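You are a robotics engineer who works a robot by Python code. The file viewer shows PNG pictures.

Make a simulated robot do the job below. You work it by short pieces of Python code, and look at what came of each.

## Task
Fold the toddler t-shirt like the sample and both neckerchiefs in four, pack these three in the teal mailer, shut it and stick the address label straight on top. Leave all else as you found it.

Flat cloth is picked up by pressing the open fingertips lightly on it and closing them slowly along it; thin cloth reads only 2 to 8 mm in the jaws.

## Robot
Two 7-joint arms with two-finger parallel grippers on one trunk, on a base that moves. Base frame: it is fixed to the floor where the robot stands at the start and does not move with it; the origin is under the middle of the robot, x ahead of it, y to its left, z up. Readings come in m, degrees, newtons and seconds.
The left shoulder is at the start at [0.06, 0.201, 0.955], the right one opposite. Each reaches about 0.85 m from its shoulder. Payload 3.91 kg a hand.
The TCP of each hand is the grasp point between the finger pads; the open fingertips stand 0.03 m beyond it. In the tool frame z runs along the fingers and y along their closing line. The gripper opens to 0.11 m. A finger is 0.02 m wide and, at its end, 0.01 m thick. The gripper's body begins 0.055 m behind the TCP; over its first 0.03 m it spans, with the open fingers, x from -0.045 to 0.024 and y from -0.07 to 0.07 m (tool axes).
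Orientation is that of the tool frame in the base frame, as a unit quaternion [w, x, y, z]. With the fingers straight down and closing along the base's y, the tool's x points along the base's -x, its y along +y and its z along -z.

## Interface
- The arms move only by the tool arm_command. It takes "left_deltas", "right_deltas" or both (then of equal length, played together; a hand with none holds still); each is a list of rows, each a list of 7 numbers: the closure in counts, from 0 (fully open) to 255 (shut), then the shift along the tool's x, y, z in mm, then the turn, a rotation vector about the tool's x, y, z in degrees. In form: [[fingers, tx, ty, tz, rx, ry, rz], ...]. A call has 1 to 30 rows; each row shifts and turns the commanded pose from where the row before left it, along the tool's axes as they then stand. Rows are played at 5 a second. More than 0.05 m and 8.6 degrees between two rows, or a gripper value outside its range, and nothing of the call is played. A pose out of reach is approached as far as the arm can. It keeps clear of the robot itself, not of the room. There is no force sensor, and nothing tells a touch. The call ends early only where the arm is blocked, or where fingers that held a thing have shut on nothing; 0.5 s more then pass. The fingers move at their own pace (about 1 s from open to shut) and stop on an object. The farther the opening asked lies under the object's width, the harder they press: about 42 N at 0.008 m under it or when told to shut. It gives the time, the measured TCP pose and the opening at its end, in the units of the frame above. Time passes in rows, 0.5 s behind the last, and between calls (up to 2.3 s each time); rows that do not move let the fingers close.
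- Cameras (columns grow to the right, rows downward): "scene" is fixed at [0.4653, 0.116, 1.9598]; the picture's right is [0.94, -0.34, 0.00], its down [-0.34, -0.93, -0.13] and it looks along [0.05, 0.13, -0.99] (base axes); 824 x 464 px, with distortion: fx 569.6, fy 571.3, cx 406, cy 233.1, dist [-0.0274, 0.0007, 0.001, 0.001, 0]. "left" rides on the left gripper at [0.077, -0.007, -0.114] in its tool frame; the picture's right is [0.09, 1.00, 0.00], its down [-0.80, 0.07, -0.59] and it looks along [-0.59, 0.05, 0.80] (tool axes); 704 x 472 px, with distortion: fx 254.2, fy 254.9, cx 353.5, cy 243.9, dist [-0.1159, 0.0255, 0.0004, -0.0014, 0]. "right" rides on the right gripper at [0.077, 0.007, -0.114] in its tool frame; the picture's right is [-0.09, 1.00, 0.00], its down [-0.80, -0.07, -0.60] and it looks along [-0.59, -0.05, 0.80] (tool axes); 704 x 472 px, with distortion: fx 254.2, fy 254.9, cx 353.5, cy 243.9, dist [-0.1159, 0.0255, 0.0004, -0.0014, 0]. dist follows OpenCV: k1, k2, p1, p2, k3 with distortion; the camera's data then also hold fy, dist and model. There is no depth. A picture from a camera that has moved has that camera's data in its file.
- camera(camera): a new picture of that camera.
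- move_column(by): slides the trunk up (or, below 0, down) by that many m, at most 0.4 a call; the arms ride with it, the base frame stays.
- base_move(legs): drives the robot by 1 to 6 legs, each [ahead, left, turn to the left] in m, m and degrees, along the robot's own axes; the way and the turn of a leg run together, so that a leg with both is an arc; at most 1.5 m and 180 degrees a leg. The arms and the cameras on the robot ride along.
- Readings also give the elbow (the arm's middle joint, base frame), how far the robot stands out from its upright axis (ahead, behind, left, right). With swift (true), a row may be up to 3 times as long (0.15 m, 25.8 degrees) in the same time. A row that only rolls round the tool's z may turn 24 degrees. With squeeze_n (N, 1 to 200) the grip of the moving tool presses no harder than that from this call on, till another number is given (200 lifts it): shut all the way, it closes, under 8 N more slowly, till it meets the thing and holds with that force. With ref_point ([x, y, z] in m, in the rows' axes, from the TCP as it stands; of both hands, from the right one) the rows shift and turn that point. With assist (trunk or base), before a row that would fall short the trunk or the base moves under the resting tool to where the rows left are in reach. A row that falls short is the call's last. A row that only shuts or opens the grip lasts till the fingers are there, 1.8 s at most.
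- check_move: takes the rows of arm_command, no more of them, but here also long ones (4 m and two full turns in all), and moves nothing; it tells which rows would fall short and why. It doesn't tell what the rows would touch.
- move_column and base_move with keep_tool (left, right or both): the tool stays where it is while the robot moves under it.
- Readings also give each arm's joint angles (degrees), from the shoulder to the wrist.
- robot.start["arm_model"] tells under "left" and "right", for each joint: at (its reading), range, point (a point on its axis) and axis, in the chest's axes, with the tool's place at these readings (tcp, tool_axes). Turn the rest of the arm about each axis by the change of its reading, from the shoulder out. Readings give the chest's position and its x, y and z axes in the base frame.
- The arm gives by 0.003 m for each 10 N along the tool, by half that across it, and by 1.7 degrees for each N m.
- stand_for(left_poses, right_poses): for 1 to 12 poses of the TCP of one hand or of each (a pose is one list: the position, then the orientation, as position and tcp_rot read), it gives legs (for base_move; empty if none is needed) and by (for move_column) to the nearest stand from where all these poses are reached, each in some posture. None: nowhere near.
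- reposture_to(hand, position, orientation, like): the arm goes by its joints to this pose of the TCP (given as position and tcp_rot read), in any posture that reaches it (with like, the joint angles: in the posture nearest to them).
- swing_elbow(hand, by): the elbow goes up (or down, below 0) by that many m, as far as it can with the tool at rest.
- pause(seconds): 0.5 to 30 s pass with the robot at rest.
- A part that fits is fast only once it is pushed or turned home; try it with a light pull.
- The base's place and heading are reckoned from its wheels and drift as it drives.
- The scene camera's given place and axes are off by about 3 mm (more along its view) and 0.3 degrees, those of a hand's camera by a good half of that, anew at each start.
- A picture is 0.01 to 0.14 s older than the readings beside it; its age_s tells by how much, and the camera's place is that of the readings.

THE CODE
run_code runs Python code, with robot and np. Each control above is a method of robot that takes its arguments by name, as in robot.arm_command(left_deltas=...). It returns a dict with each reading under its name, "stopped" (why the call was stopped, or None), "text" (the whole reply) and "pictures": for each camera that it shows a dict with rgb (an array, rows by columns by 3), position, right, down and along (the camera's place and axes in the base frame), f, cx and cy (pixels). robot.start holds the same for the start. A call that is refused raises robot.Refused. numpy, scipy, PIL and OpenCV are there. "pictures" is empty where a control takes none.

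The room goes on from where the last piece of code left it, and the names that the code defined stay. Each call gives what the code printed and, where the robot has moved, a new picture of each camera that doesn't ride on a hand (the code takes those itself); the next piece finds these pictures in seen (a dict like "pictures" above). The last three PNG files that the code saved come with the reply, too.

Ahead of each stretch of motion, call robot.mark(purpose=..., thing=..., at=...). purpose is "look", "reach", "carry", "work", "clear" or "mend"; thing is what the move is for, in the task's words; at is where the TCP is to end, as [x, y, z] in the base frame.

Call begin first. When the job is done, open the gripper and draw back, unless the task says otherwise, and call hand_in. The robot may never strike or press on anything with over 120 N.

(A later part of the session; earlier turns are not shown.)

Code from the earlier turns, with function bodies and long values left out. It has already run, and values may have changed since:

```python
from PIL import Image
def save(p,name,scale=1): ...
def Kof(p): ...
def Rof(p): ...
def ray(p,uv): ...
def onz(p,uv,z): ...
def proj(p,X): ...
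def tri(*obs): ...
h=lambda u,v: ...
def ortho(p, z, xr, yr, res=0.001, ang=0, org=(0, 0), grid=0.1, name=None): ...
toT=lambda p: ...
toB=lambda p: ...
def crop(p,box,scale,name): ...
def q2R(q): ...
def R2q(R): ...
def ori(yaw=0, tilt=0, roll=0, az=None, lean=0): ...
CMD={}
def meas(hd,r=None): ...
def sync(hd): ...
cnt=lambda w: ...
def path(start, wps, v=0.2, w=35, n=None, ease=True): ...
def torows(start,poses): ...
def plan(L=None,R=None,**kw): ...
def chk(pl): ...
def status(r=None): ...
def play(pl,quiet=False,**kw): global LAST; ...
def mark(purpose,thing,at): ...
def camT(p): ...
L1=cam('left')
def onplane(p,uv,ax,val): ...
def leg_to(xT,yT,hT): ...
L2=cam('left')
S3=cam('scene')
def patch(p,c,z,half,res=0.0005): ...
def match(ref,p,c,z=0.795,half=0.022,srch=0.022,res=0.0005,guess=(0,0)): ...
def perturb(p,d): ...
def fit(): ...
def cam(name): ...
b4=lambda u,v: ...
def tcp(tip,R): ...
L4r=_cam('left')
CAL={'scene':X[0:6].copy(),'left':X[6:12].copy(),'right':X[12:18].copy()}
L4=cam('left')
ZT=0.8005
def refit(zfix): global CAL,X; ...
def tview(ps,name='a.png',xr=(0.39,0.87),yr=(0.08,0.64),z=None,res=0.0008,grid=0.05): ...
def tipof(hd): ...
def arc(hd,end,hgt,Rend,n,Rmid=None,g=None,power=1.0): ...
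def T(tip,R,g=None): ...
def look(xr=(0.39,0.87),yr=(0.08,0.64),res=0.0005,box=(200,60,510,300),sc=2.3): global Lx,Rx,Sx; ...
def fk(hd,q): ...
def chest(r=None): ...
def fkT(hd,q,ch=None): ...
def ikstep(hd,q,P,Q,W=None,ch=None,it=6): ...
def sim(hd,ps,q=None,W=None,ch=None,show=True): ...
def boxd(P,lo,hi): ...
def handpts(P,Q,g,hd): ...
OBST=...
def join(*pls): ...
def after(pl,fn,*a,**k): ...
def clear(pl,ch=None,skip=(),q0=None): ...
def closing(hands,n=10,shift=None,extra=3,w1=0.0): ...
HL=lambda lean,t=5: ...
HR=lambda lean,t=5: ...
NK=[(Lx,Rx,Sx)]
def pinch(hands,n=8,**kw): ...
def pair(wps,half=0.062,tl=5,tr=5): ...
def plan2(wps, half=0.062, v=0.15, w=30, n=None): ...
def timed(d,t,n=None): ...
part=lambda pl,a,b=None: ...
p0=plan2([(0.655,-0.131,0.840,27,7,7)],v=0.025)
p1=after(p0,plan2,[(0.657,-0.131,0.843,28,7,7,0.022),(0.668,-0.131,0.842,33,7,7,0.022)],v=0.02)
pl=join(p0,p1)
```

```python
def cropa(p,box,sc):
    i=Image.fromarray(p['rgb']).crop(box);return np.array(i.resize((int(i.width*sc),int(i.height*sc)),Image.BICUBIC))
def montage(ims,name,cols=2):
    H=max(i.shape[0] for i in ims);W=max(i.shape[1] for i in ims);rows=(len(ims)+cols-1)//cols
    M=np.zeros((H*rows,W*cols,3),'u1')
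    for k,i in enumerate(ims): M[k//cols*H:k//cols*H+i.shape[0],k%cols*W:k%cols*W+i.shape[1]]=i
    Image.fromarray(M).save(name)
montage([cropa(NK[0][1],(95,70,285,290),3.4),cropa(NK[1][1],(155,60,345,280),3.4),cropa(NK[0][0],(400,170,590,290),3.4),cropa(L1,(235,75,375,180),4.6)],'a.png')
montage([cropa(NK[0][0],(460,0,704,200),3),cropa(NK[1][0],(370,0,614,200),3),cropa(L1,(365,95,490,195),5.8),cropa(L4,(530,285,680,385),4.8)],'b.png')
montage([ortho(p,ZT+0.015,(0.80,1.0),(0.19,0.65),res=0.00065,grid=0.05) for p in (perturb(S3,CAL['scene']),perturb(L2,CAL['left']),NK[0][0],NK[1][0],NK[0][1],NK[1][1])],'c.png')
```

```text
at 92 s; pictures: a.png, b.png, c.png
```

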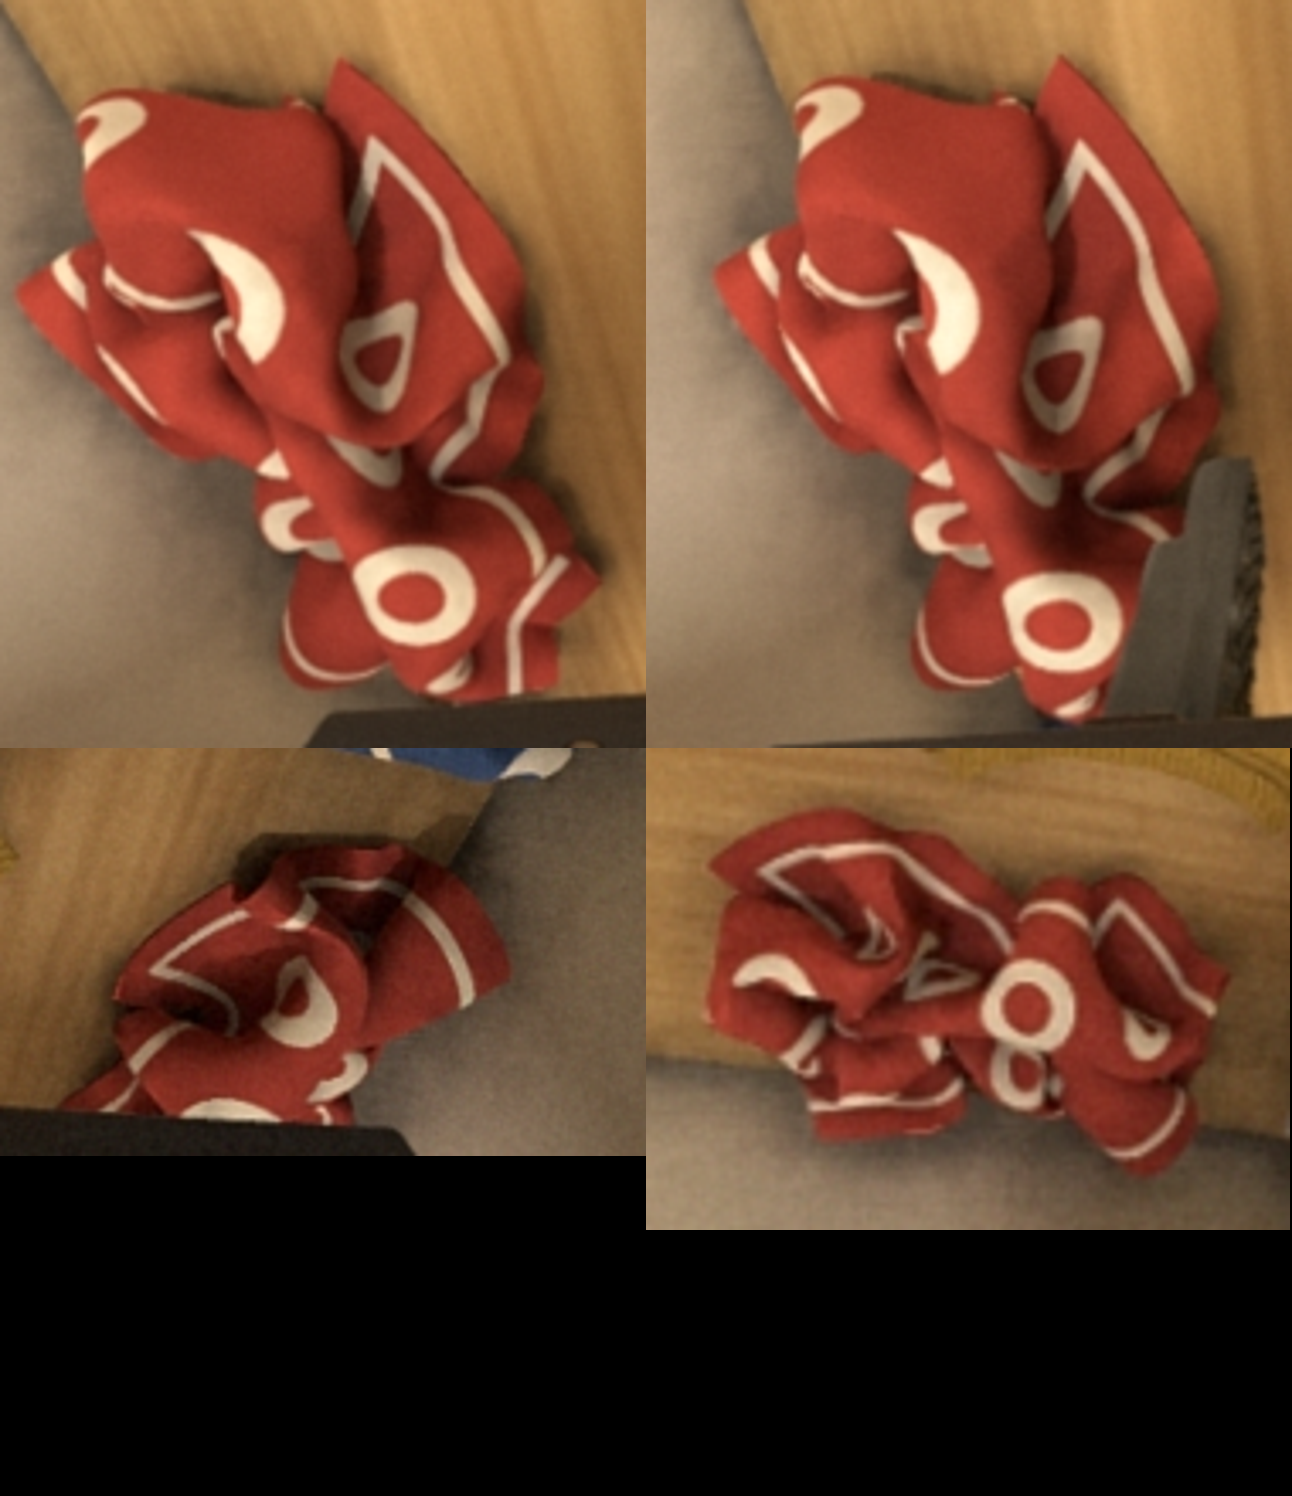

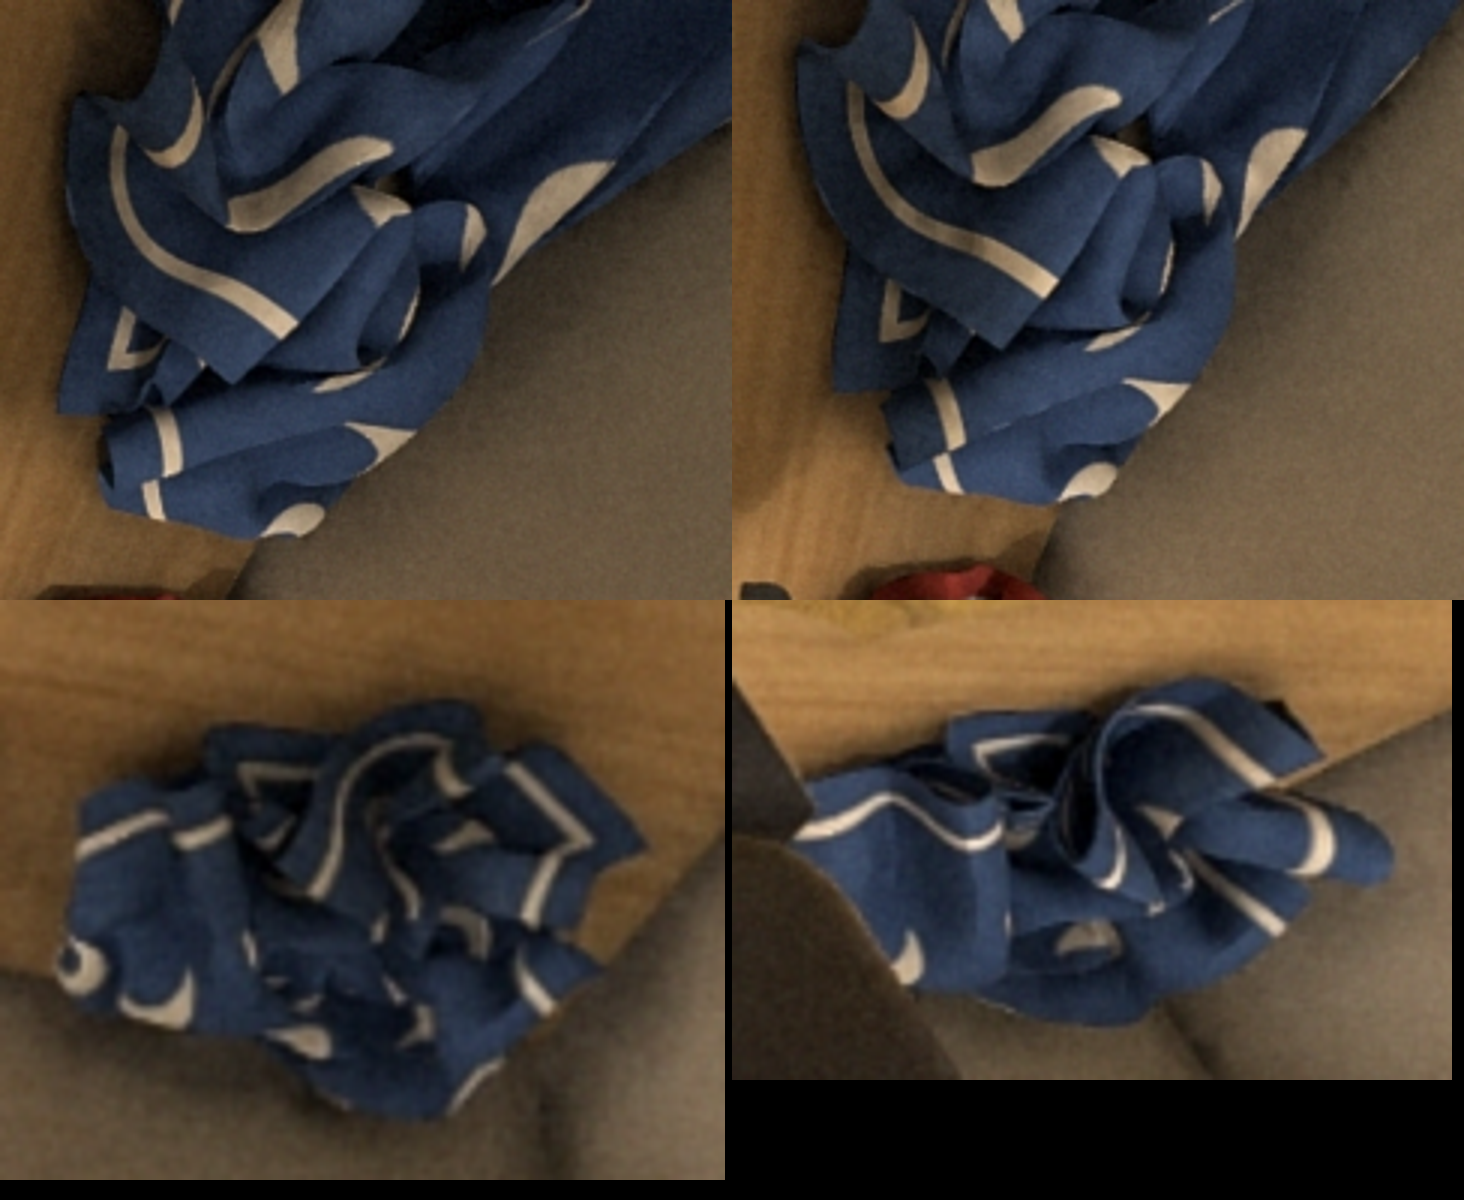

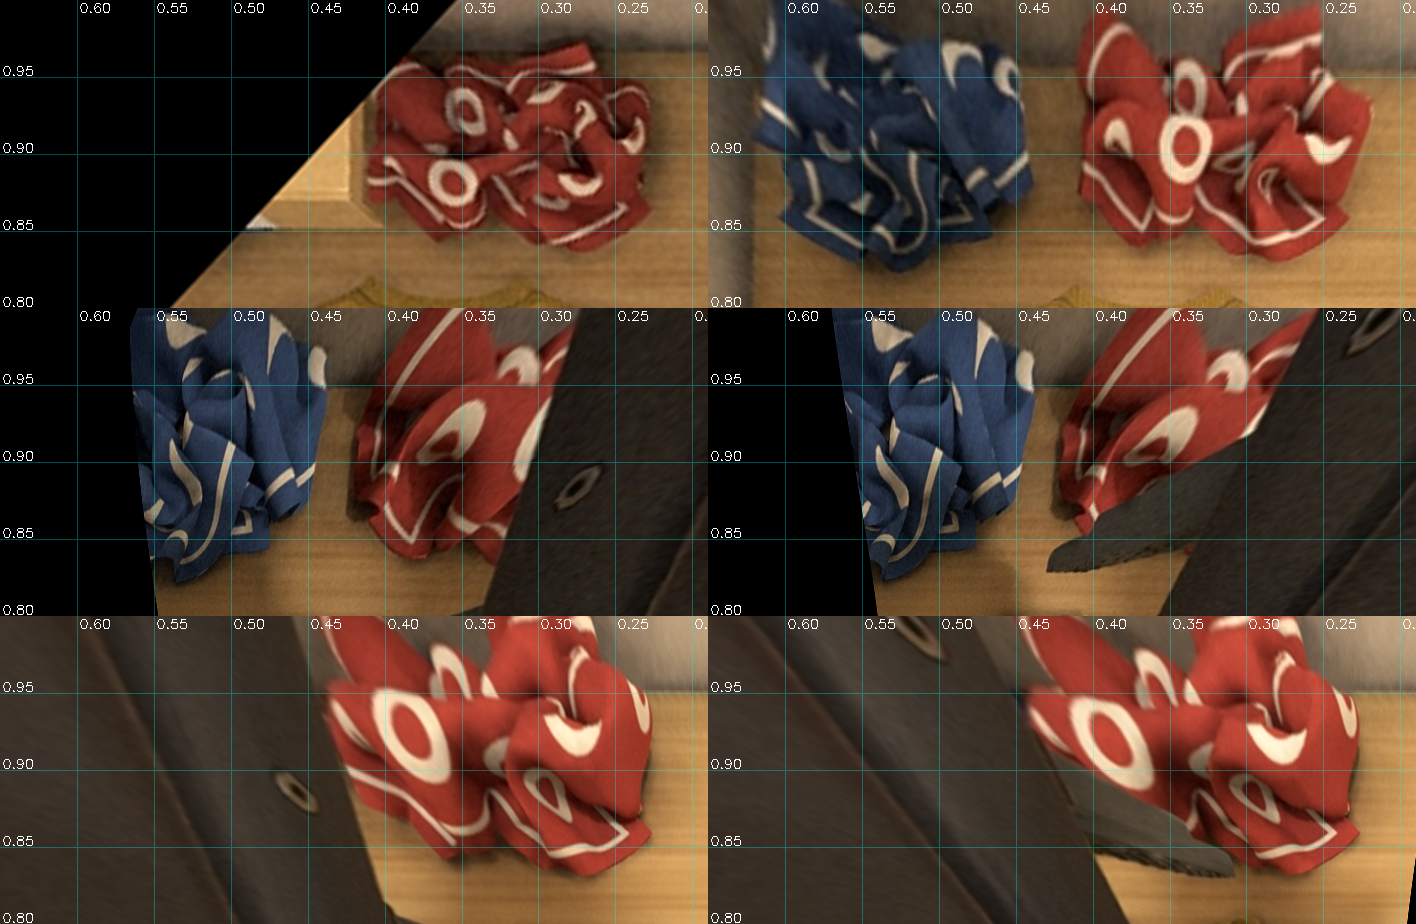

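```python
L1c=perturb(L1,CAL['left']);S3c=perturb(S3,CAL['scene'])
cp=lambda box,sc,u,v:(box[0]+(u+.5)/sc-.5,box[1]+(v+.5)/sc-.5)
a0=lambda u,v:(NK[0][1],cp((95,70),3.4,u,v));a1=lambda u,v:(NK[1][1],cp((155,60),3.4,u-646,v))
a2=lambda u,v:(NK[0][0],cp((400,170),3.4,u,v-748));a3=lambda u,v:(L1c,cp((235,75),4.6,u-646,v-748))
print('A tip',tri(a0(342,58),a1(1062,55),a3(708,863)))
print('A stripe',tri(a0(375,137),a1(1080,141),a3(760,870)))
print('s1',tri(a0(505,362),a1(1190,392),a3(880,845)))
print('s2',tri(a0(435,478),a1(1088,497),a3(1005,945)))
print('B tip',tri(a0(600,577),a2(115,998),a3(1125,872)))
print('B stripe',tri(a0(565,560),a2(152,971),a3(1116,900)))
b0=lambda u,v:(NK[0][0],cp((460,0),3,u,v));b1=lambda u,v:(NK[1][0],cp((370,0),3,u-732,v));b2=lambda u,v:(L1c,cp((365,95),5.8,u,v-600))
L4c=perturb(L4r,CAL['left']);b3=lambda u,v:(L4c,cp((530,285),4.8,u-732,v-600))
print('C tip',tri(b0(58,413),b1(833,390),b2(208,730),b3(950,716)))
print('C stripe',tri(b0(108,368),b1(880,341),b2(240,763),b3(974,745)))
print('D tip',onz(L1c,b2(650,852)[1],ZT+0.005),'D stripe',onz(L1c,b2(590,845)[1],ZT+0.005))
```

```text
A tip (array([0.8717, 0.2283, 0.8013]), array([0.0012, 0.0003, 0.0015]))
A stripe (array([0.8736, 0.2454, 0.7995]), array([0.0008, 0.0005, 0.0013]))
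s1 (array([0.8417, 0.292 , 0.8178]), array([0.0011, 0.0004, 0.0014]))
s2 (array([0.8838, 0.3306, 0.8144]), array([0.0025, 0.0025, 0.005 ]))
B tip (array([0.8459, 0.3677, 0.8087]), array([0.0021, 0.0012, 0.0024]))
B stripe (array([0.8633, 0.3679, 0.8017]), array([0.0017, 0.0009, 0.0009]))
C tip (array([0.8586, 0.471 , 0.8016]), array([0.0005, 0.0013, 0.0007, 0.0005]))
C stripe (array([0.8666, 0.4836, 0.8048]), array([0.0002, 0.0009, 0.0009, 0.0013]))
D tip [0.8676 0.6138 0.8055] D stripe [0.8697 0.5948 0.8055]
at 92 s; pictures: none, as the robot has not moved
```

```python
OBST['lid']=((0.69,-0.35,0.9),(0.76,0.088,1.11))
d=dict(L=[T((0.652,-0.069,0.875),HL(30,7),0.028),T((0.61,-0.03,0.955),HL(20,7),0.03),T((0.58,0.16,0.97),ori(-65,10,0,az=0,lean=12),0.035),T((0.66,0.39,0.93),ori(-40,25),0.04),T((0.835,0.385,ZT+0.03),ori(-30,38),0.04)],
       R=[T((0.652,-0.193,0.875),HR(30,7),0.028),T((0.61,-0.19,0.955),HR(20,7),0.03),T((0.57,-0.05,0.97),ori(60,10,0,az=0,lean=12),0.035),T((0.63,0.19,0.945),ori(22,25),0.04),T((0.845,0.236,ZT+0.03),ori(10,38),0.04)])
pl=timed(d,np.array([0,0.5,1.1,2.1,3.3,4.7]))
clear(pl);chk(pl)
```

```text
left end q [ 15.  47.  13.  71.  -7.  31. -39.] elbow [0.4321 0.5016 1.151 ] max elbow y 0.506 wrist [0.7097 0.4573 1.0157] err 0.0000
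    {'tipZ': (24, 24), 'lid': (6, 0), 'wL': (27, 0), 'wB': (12, 0)}
right end q [-20.  66.  14.  57. -63.  41.  49.] elbow [0.4828 0.0146 1.1183] max elbow y 0.015 wrist [0.7025 0.2109 1.0157] err 0.0000
    {'tipZ': (24, 24), 'lid': (6, 0), 'wR': (28, 0), 'wB': (12, 0)}
    arms apart 48 24
rows [25, 25] every row is in reach
at 94 s; pictures: scene
```

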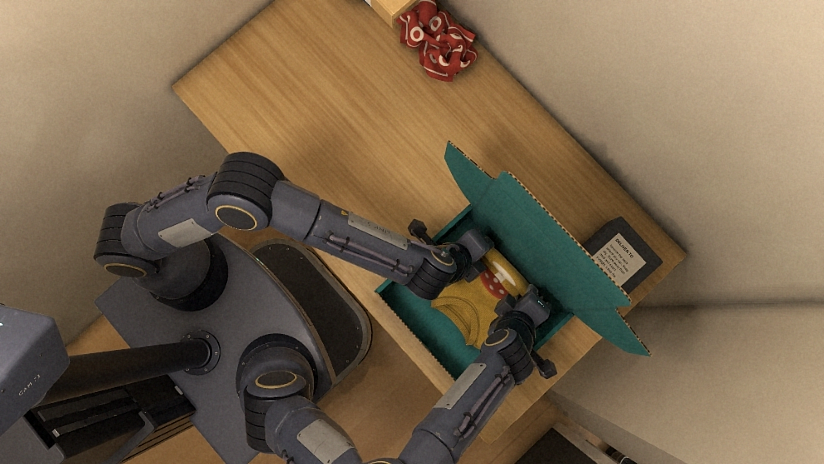

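```python
mark('clear','the toddler t-shirt',pl['left'][6][0])
play(part(pl,0,7));look(box=(100,0,604,300),sc=1.6,xr=(0.39,0.9),yr=(-0.4,0.15),res=0.0006)
```

```text
left T [ 0.5907 -0.0029  0.9882] err mm [-1.1 -1.2 -0. ] rot 0.2 w 0.031 elbow [0.3873 0.3032 1.224 ] q [-37.8, 47.0, 22.3, 72.1, -42.7, 67.4, -17.9]
right T [ 0.5887 -0.1857  0.9852] err mm [-1.  -1.8 -3. ] rot 0.3 w 0.0314 elbow [ 0.2216 -0.1715  1.263 ] q [34.7, 6.4, 21.9, 96.4, -10.9, 56.4, -97.8]
t 96.4 stopped None base [0.0616, 0.2015, 22.3] chest [0.0613, 0.2024, 0.9549]
at 96 s; pictures: scene, a.png, b.png
```

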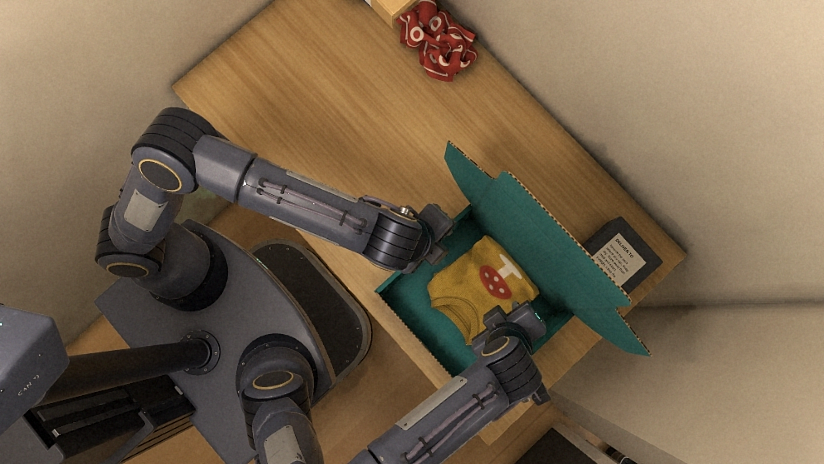

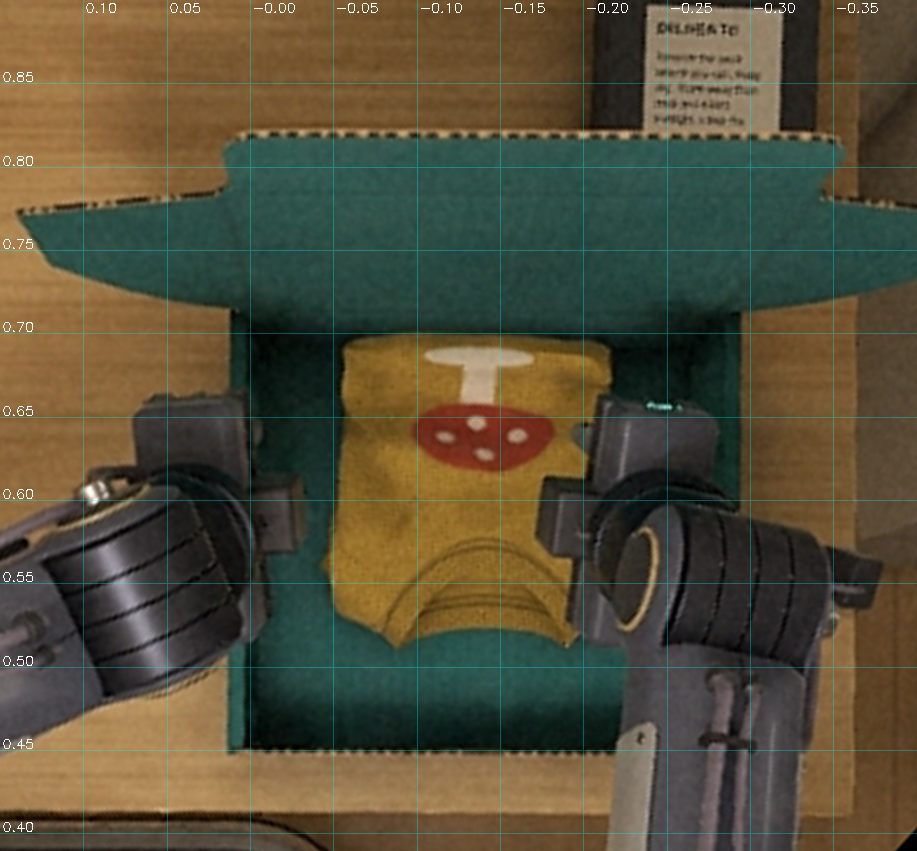

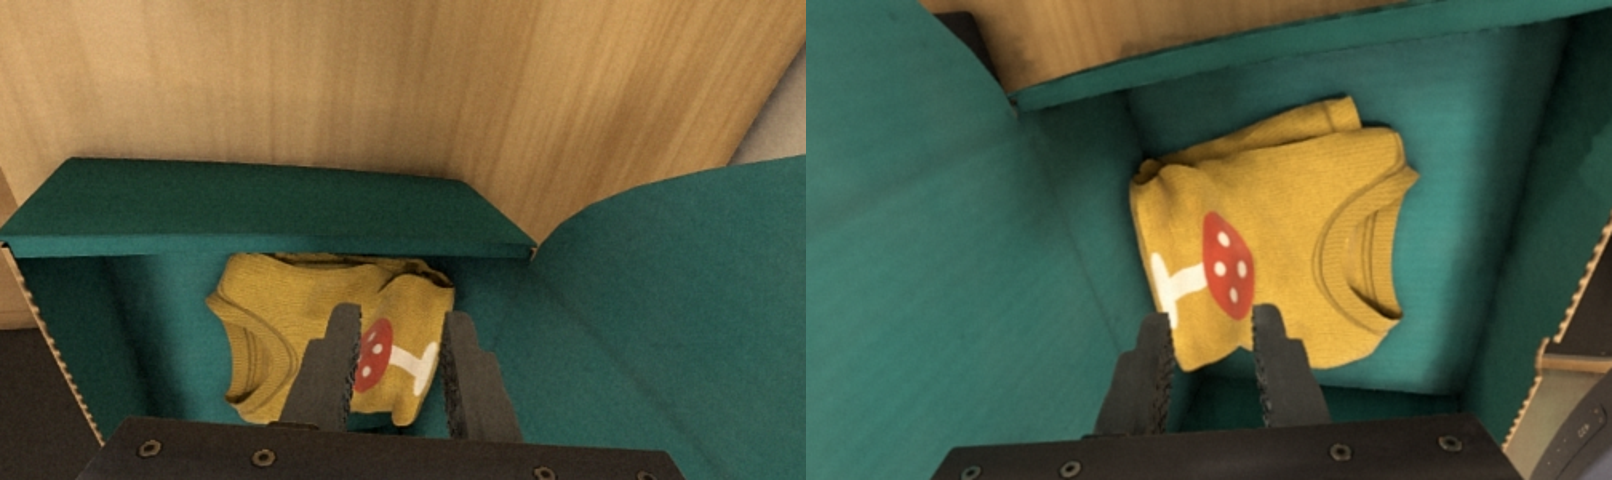

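```python
SH=(Lx,Rx,Sx)
mark('reach','the red neckerchief',pl['left'][-1][0])
play(part(pl,7));look(box=(180,60,524,300),sc=2.3,xr=(0.42,0.75),yr=(-0.31,0.05),res=0.0004)
tview([Lx,Rx],'c.png',xr=(0.78,0.98),yr=(0.18,0.44),res=0.00035,z=ZT+0.002,grid=0.02)
```

```text
Traceback (most recent call last):
  File "code48", line 4, in <module>
    play(part(pl,7));look(box=(180,60,524,300),sc=2.3,xr=(0.42,0.75),yr=(-0.31,0.05),res=0.0004)
    ~~~~^^^^^^^^^^^^
  File "code5", line 73, in play
    r=robot.arm_command(**a,**kw);LAST=r
Refused: row 6 steps farther than a row can; nothing moved
at 96 s; pictures: scene
```

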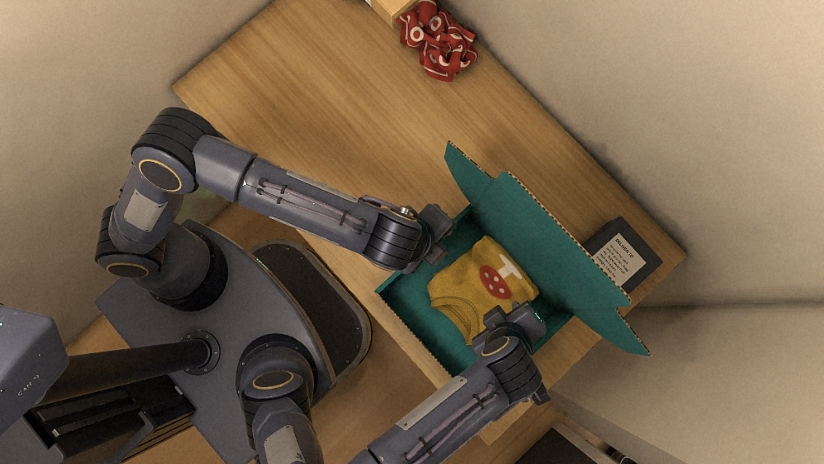

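```python
_timed=timed
def okrows(pl):
    for hd,ps in pl.items():
        a=np.array(torows(CMD[hd],ps))
        if np.linalg.norm(a[:,1:4],axis=1).max()>49.5 or np.linalg.norm(a[:,4:],axis=1).max()>8.5: return False
    return True
def timed(d,t,n=None):
    t=np.array(t,float);n=n or int(np.ceil(t[-1]*5+1))
    while True:
        pl=_timed(d,t,n)
        if okrows(pl): return pl
        n+=1
d={k:v[2:] for k,v in d.items()}
pl=timed(d,[0,0.85,2.1,3.4]);clear(pl)
play(pl);look(box=(180,60,524,300),sc=2.3,xr=(0.42,0.75),yr=(-0.31,0.05),res=0.0004)
tview([Lx,Rx],'c.png',xr=(0.78,0.98),yr=(0.18,0.44),res=0.00035,z=ZT+0.002,grid=0.02)
```

```text
left end q [ 14.  47.  12.  71.  -6.  31. -40.] elbow [0.4323 0.4996 1.152 ] max elbow y 0.503 wrist [0.7097 0.4573 1.0157] err 0.0000
    {'tipZ': (24, 18)}
right end q [-20.  66.  15.  57. -63.  41.  49.] elbow [0.4829 0.0144 1.1181] max elbow y 0.014 wrist [0.7025 0.2109 1.0157] err 0.0000
    {'tipZ': (24, 18), 'lid': (39, 18)}
    arms apart 48 18
left T [0.8185 0.3935 0.8541] err mm [-0.5 -0.7 -0. ] rot 0.3 w 0.04 elbow [0.4291 0.501  1.155 ] q [13.7, 46.2, 11.8, 72.2, -6.3, 30.1, -39.0]
right T [0.826  0.2319 0.8541] err mm [-0.9 -0.9 -0. ] rot 0.3 w 0.0403 elbow [0.4803 0.0124 1.123 ] q [-19.8, 65.3, 14.3, 58.8, -63.4, 40.3, 50.4]
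t 101.4 stopped None base [0.0616, 0.2015, 22.3] chest [0.0615, 0.2047, 0.9546]
at 101 s; pictures: scene, a.png, b.png, c.png
```

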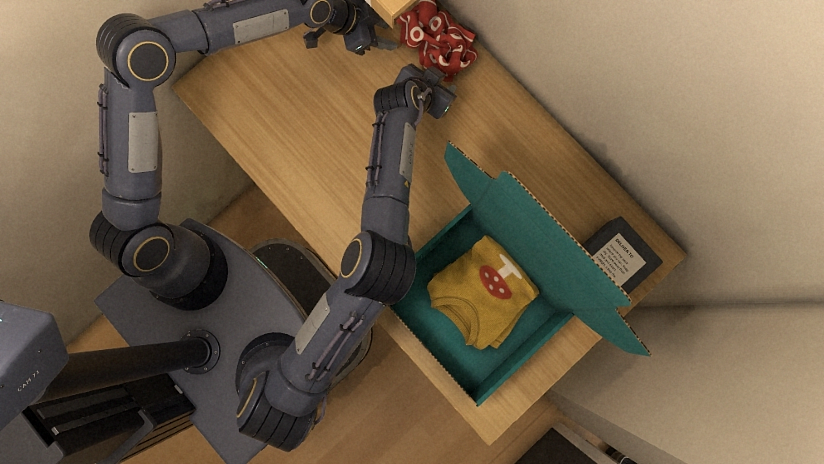

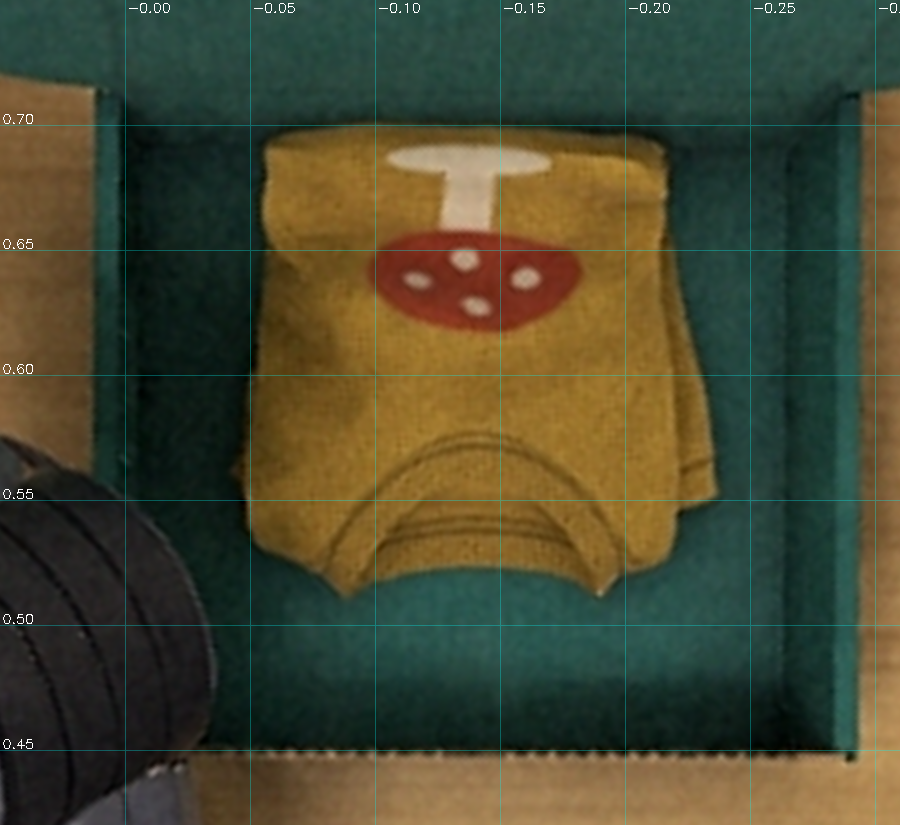

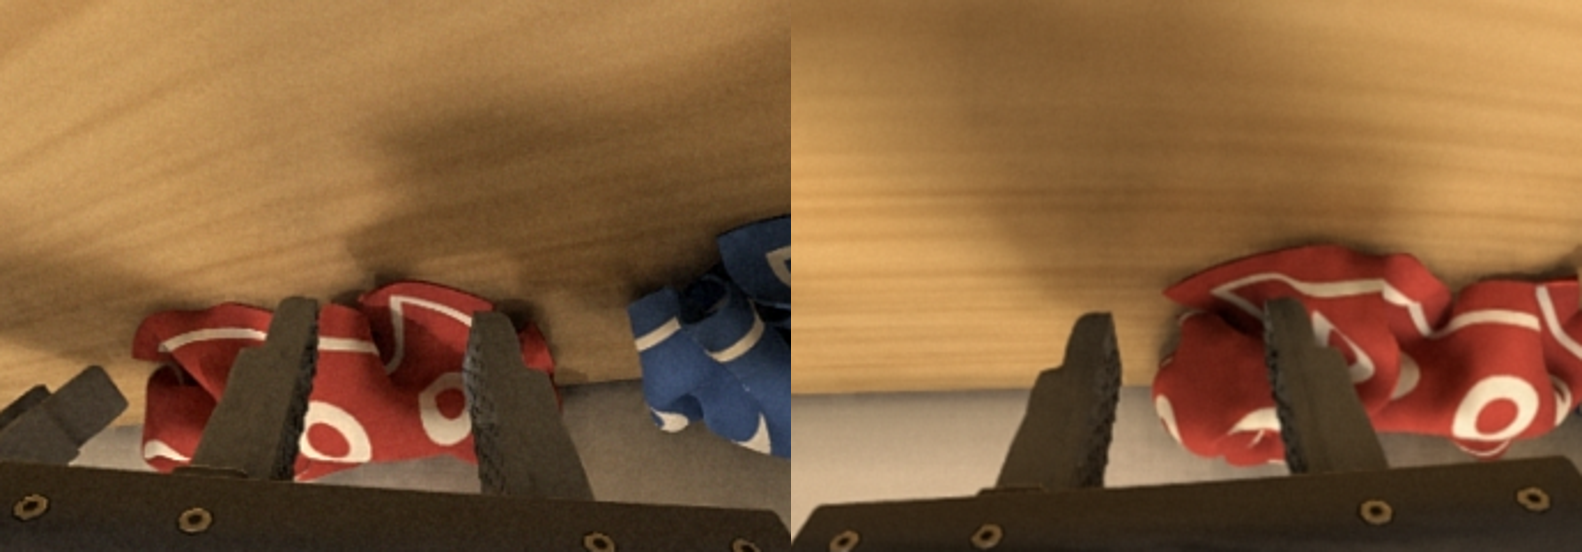

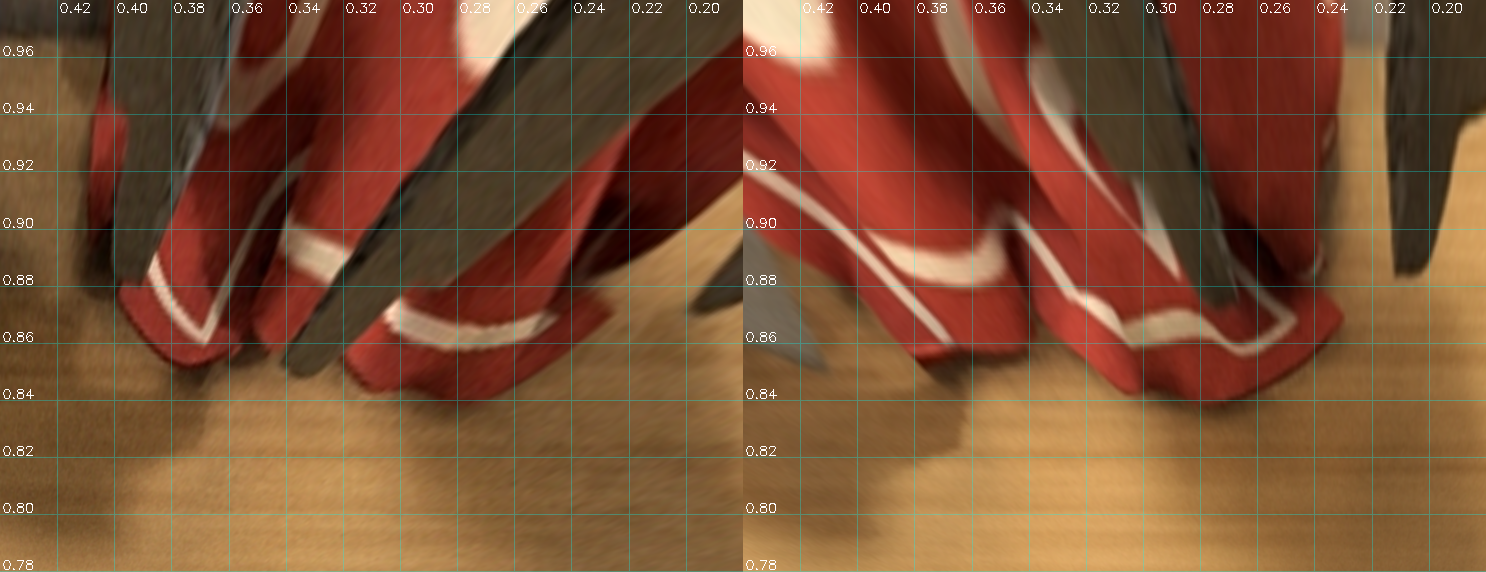

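```python
def contact(c,yaw,tilt,press=0.002,th=0.001):
    R=ori(yaw,tilt);a=np.array([np.cos(np.radians(yaw)),np.sin(np.radians(yaw))]);t=np.radians(tilt)
    return np.r_[np.array(c)+a*0.01*np.cos(t)*np.sign(tilt),ZT+th+0.01*abs(np.sin(t))-press],R
tl,Rl=contact((0.854,0.368),-45,30);tr,Rr=contact((0.862,0.242),10,31)
d=dict(L=[T(tl+[-0.006,0.004,0.018],Rl,0.045),T(tl,Rl,0.045)],R=[T(tr+[-0.008,0,0.018],Rr,0.036),T(tr,Rr,0.036)])
pl=timed(d,[0,0.6,1.2]);clear(pl);chk(pl)
```

```text
left end q [ 11.  59.  14.  49. -10.  52. -50.] elbow [0.4796 0.4775 1.0966] max elbow y 0.498 wrist [0.777  0.4449 1.008 ] err 0.0000
    {'tipZ': (-1, 6), 'shelf': (39, 2)}
right end q [-19.  77.  21.  36. -56.  53.  34.] elbow [0.5048 0.0392 1.0606] max elbow y 0.039 wrist [0.7513 0.2225 1.0061] err 0.0000
    {'tipZ': (-1, 6), 'lid': (29, 6)}
    arms apart 28 6
rows [7, 7] every row is in reach
at 101 s; pictures: scene
```

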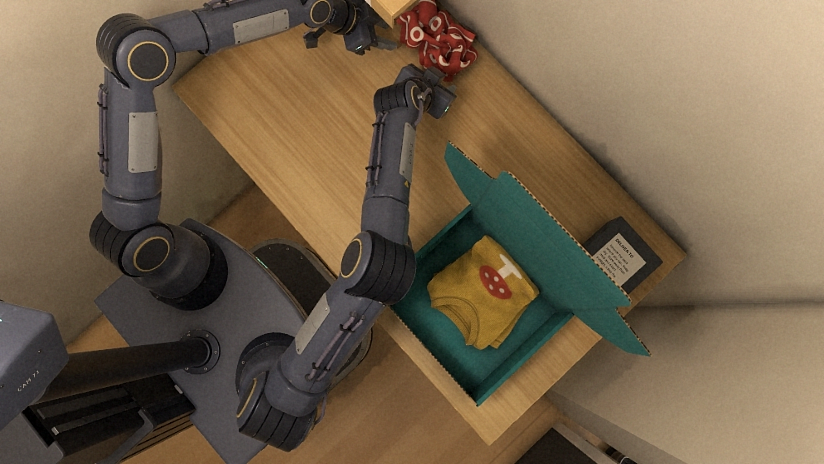

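```python
mark('reach','the red neckerchief',pl['left'][-1][0])
play(pl);look(box=(250,130,460,280),sc=3.6,xr=(0.7,1.0),yr=(0.12,0.5),res=0.0005)
```

```text
left T [0.8489 0.3719 0.8322] err mm [-0.7 -0.5  1.7] rot 0.5 w 0.0442 elbow [0.4757 0.4777 1.102 ] q [11.0, 58.6, 13.8, 50.5, -9.9, 50.7, -49.8]
right T [0.855  0.24   0.8319] err mm [-0.2 -0.8  1.5] rot 0.5 w 0.0355 elbow [0.5018 0.0361 1.066 ] q [-18.9, 76.4, 20.2, 37.9, -55.6, 52.0, 34.3]
t 103.2 stopped None base [0.0616, 0.2015, 22.3] chest [0.0614, 0.2046, 0.9548]
at 103 s; pictures: scene, a.png, b.png
```

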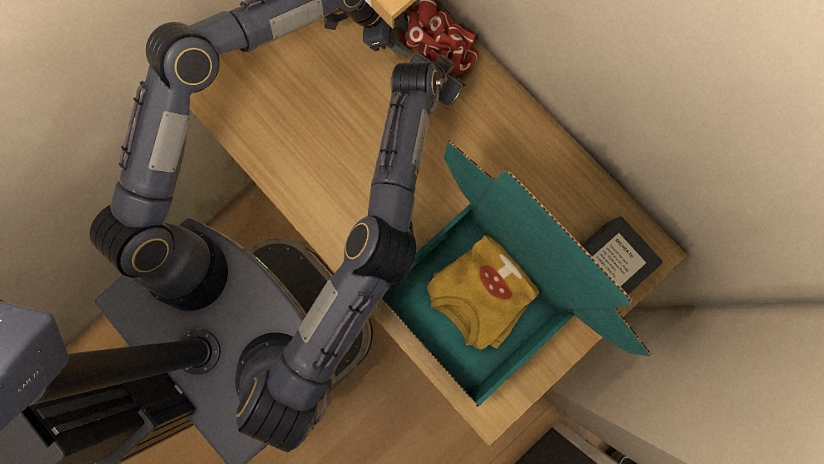

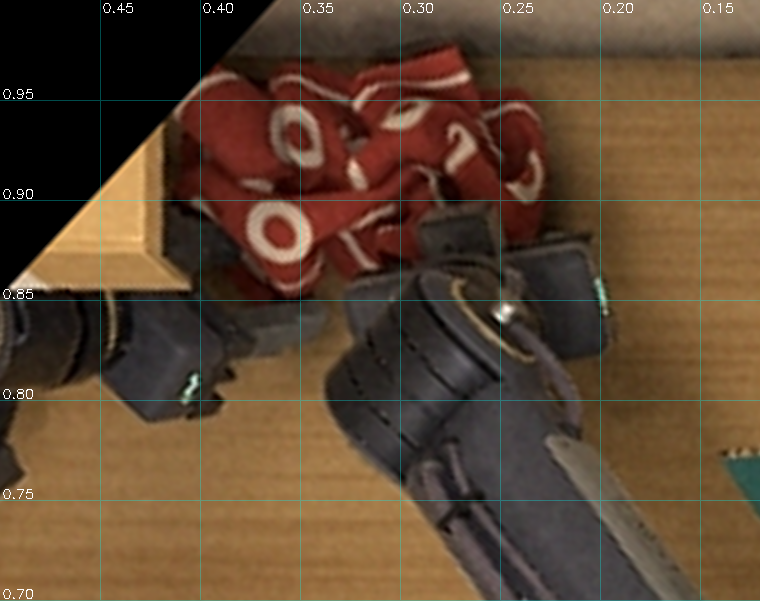

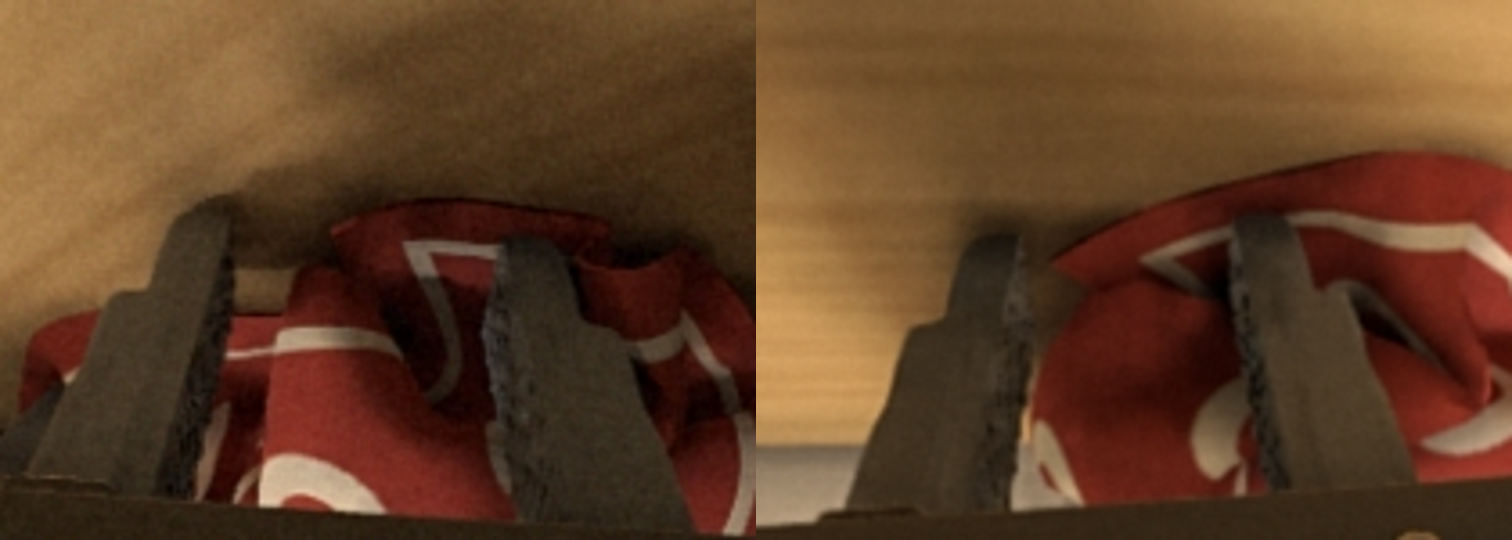

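```python
mark('work','the red neckerchief',CMD['left'][0])
pinch(['left','right'],n=8,shift={'left':(-0.022,0.005,-0.0005),'right':(-0.013,-0.004,-0.0005)})
look(box=(250,130,460,280),sc=3.6,xr=(0.7,1.0),yr=(0.12,0.5),res=0.0005)
```

```text
left T [0.8268 0.3765 0.8323] err mm [-0.7 -1.   1.9] rot 0.5 w 0.0029 elbow [0.461  0.4891 1.119 ] q [12.5, 54.4, 13.9, 58.6, -9.7, 47.0, -49.8]
right T [0.8421 0.2366 0.8319] err mm [-0.1 -0.2  1.6] rot 0.4 w 0.0016 elbow [0.4977 0.0259 1.082 ] q [-18.5, 73.2, 19.0, 44.5, -56.3, 49.6, 37.6]
t 105.9 stopped None base [0.0616, 0.2015, 22.3] chest [0.0613, 0.2046, 0.9547]
at 106 s; pictures: scene, a.png, b.png
```

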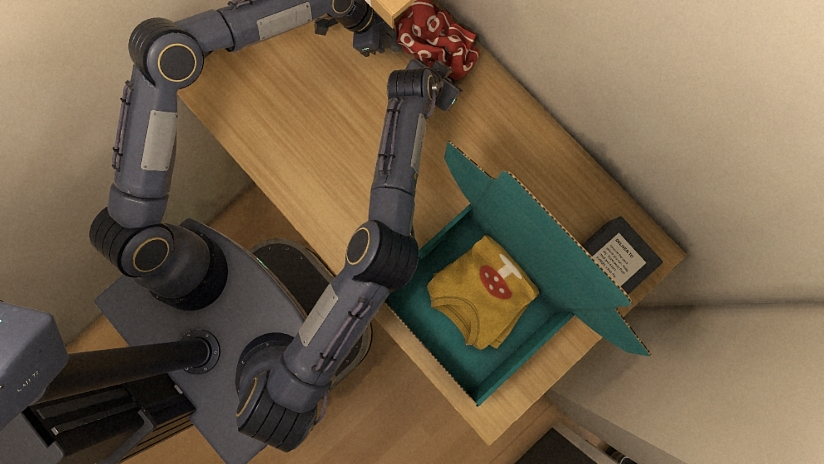

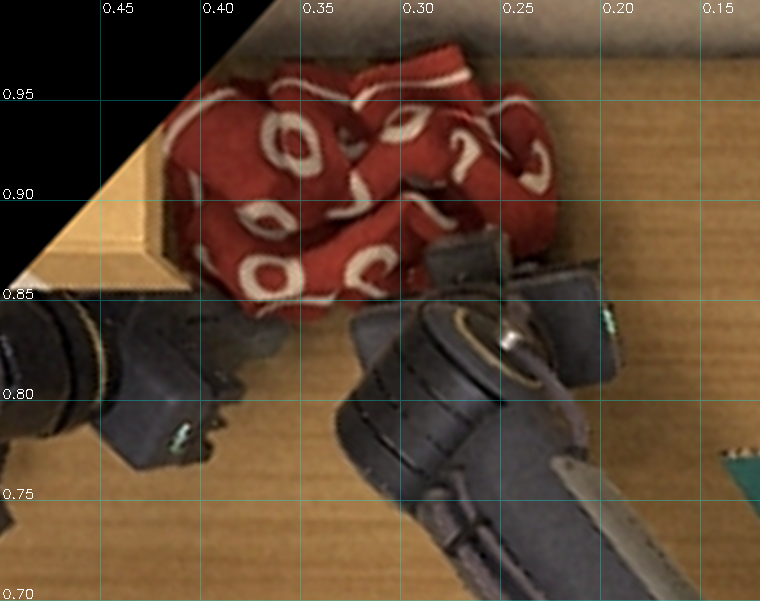

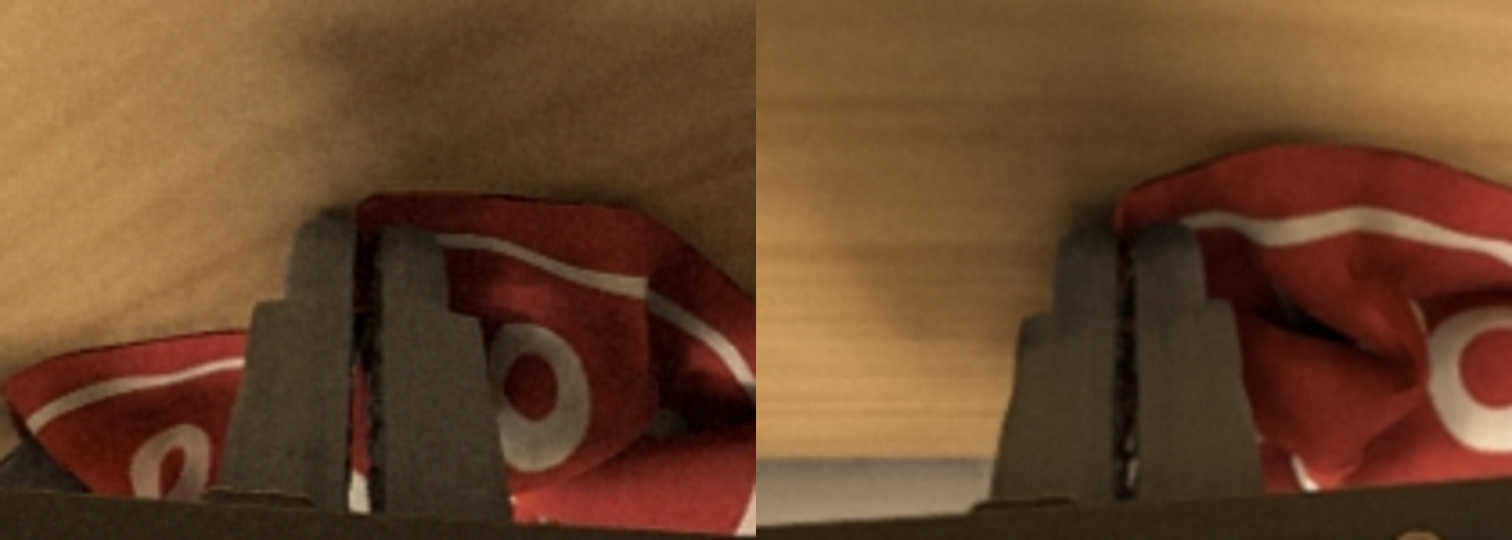

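```python
d=dict(L=[T((0.81,0.385,0.835),ori(-45,32)),T((0.70,0.415,0.90),ori(-48,30)),T((0.62,0.425,0.99),ori(-50,25))],
       R=[T((0.825,0.235,0.835),ori(8,32)),T((0.70,0.225,0.90),ori(5,30)),T((0.62,0.215,0.99),ori(5,25))])
pl=timed(d,[0,0.5,1.5,2.5]);clear(pl);chk(pl)
mark('work','the red neckerchief',pl['left'][-1][0])
play(pl);look(box=(0,0,704,330),sc=1.15,xr=(0.4,1.0),yr=(0.0,0.64),res=0.0007)
```

```text
left end q [ 24.  10.  21.  90.  -3.  64. -56.] elbow [0.2491 0.5047 1.2585] max elbow y 0.529 wrist [0.5561 0.501  1.203 ] err 0.0000
    {'wallL': (49, 6), 'tipZ': (5, 0), 'shelf': (30, 3)}
right end q [-29.  33.  22.  86. -46.  66.  58.] elbow [ 0.3527 -0.0517  1.252 ] max elbow y 0.027 wrist [0.5211 0.2063 1.203 ] err 0.0000
    {'tipZ': (5, 0), 'lid': (37, 0)}
    arms apart 43 0
rows [14, 14] every row is in reach
left T [0.6083 0.4215 1.0161] err mm [ -3.6 -13.2  -1.1] rot 2.3 w 0.0026 elbow [0.2464 0.5032 1.26  ] q [24.1, 10.1, 21.5, 91.4, -1.2, 64.0, -56.8]
right T [0.6038 0.224  1.0181] err mm [-3.6 10.1  0.9] rot 2.8 w 0.0022 elbow [ 0.3486 -0.0537  1.254 ] q [-28.6, 32.1, 22.8, 86.7, -45.9, 63.6, 59.1]
t 109.3 stopped None base [0.0616, 0.2016, 22.3] chest [0.0605, 0.2043, 0.9558]
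at 110 s; pictures: scene, a.png, b.png
```

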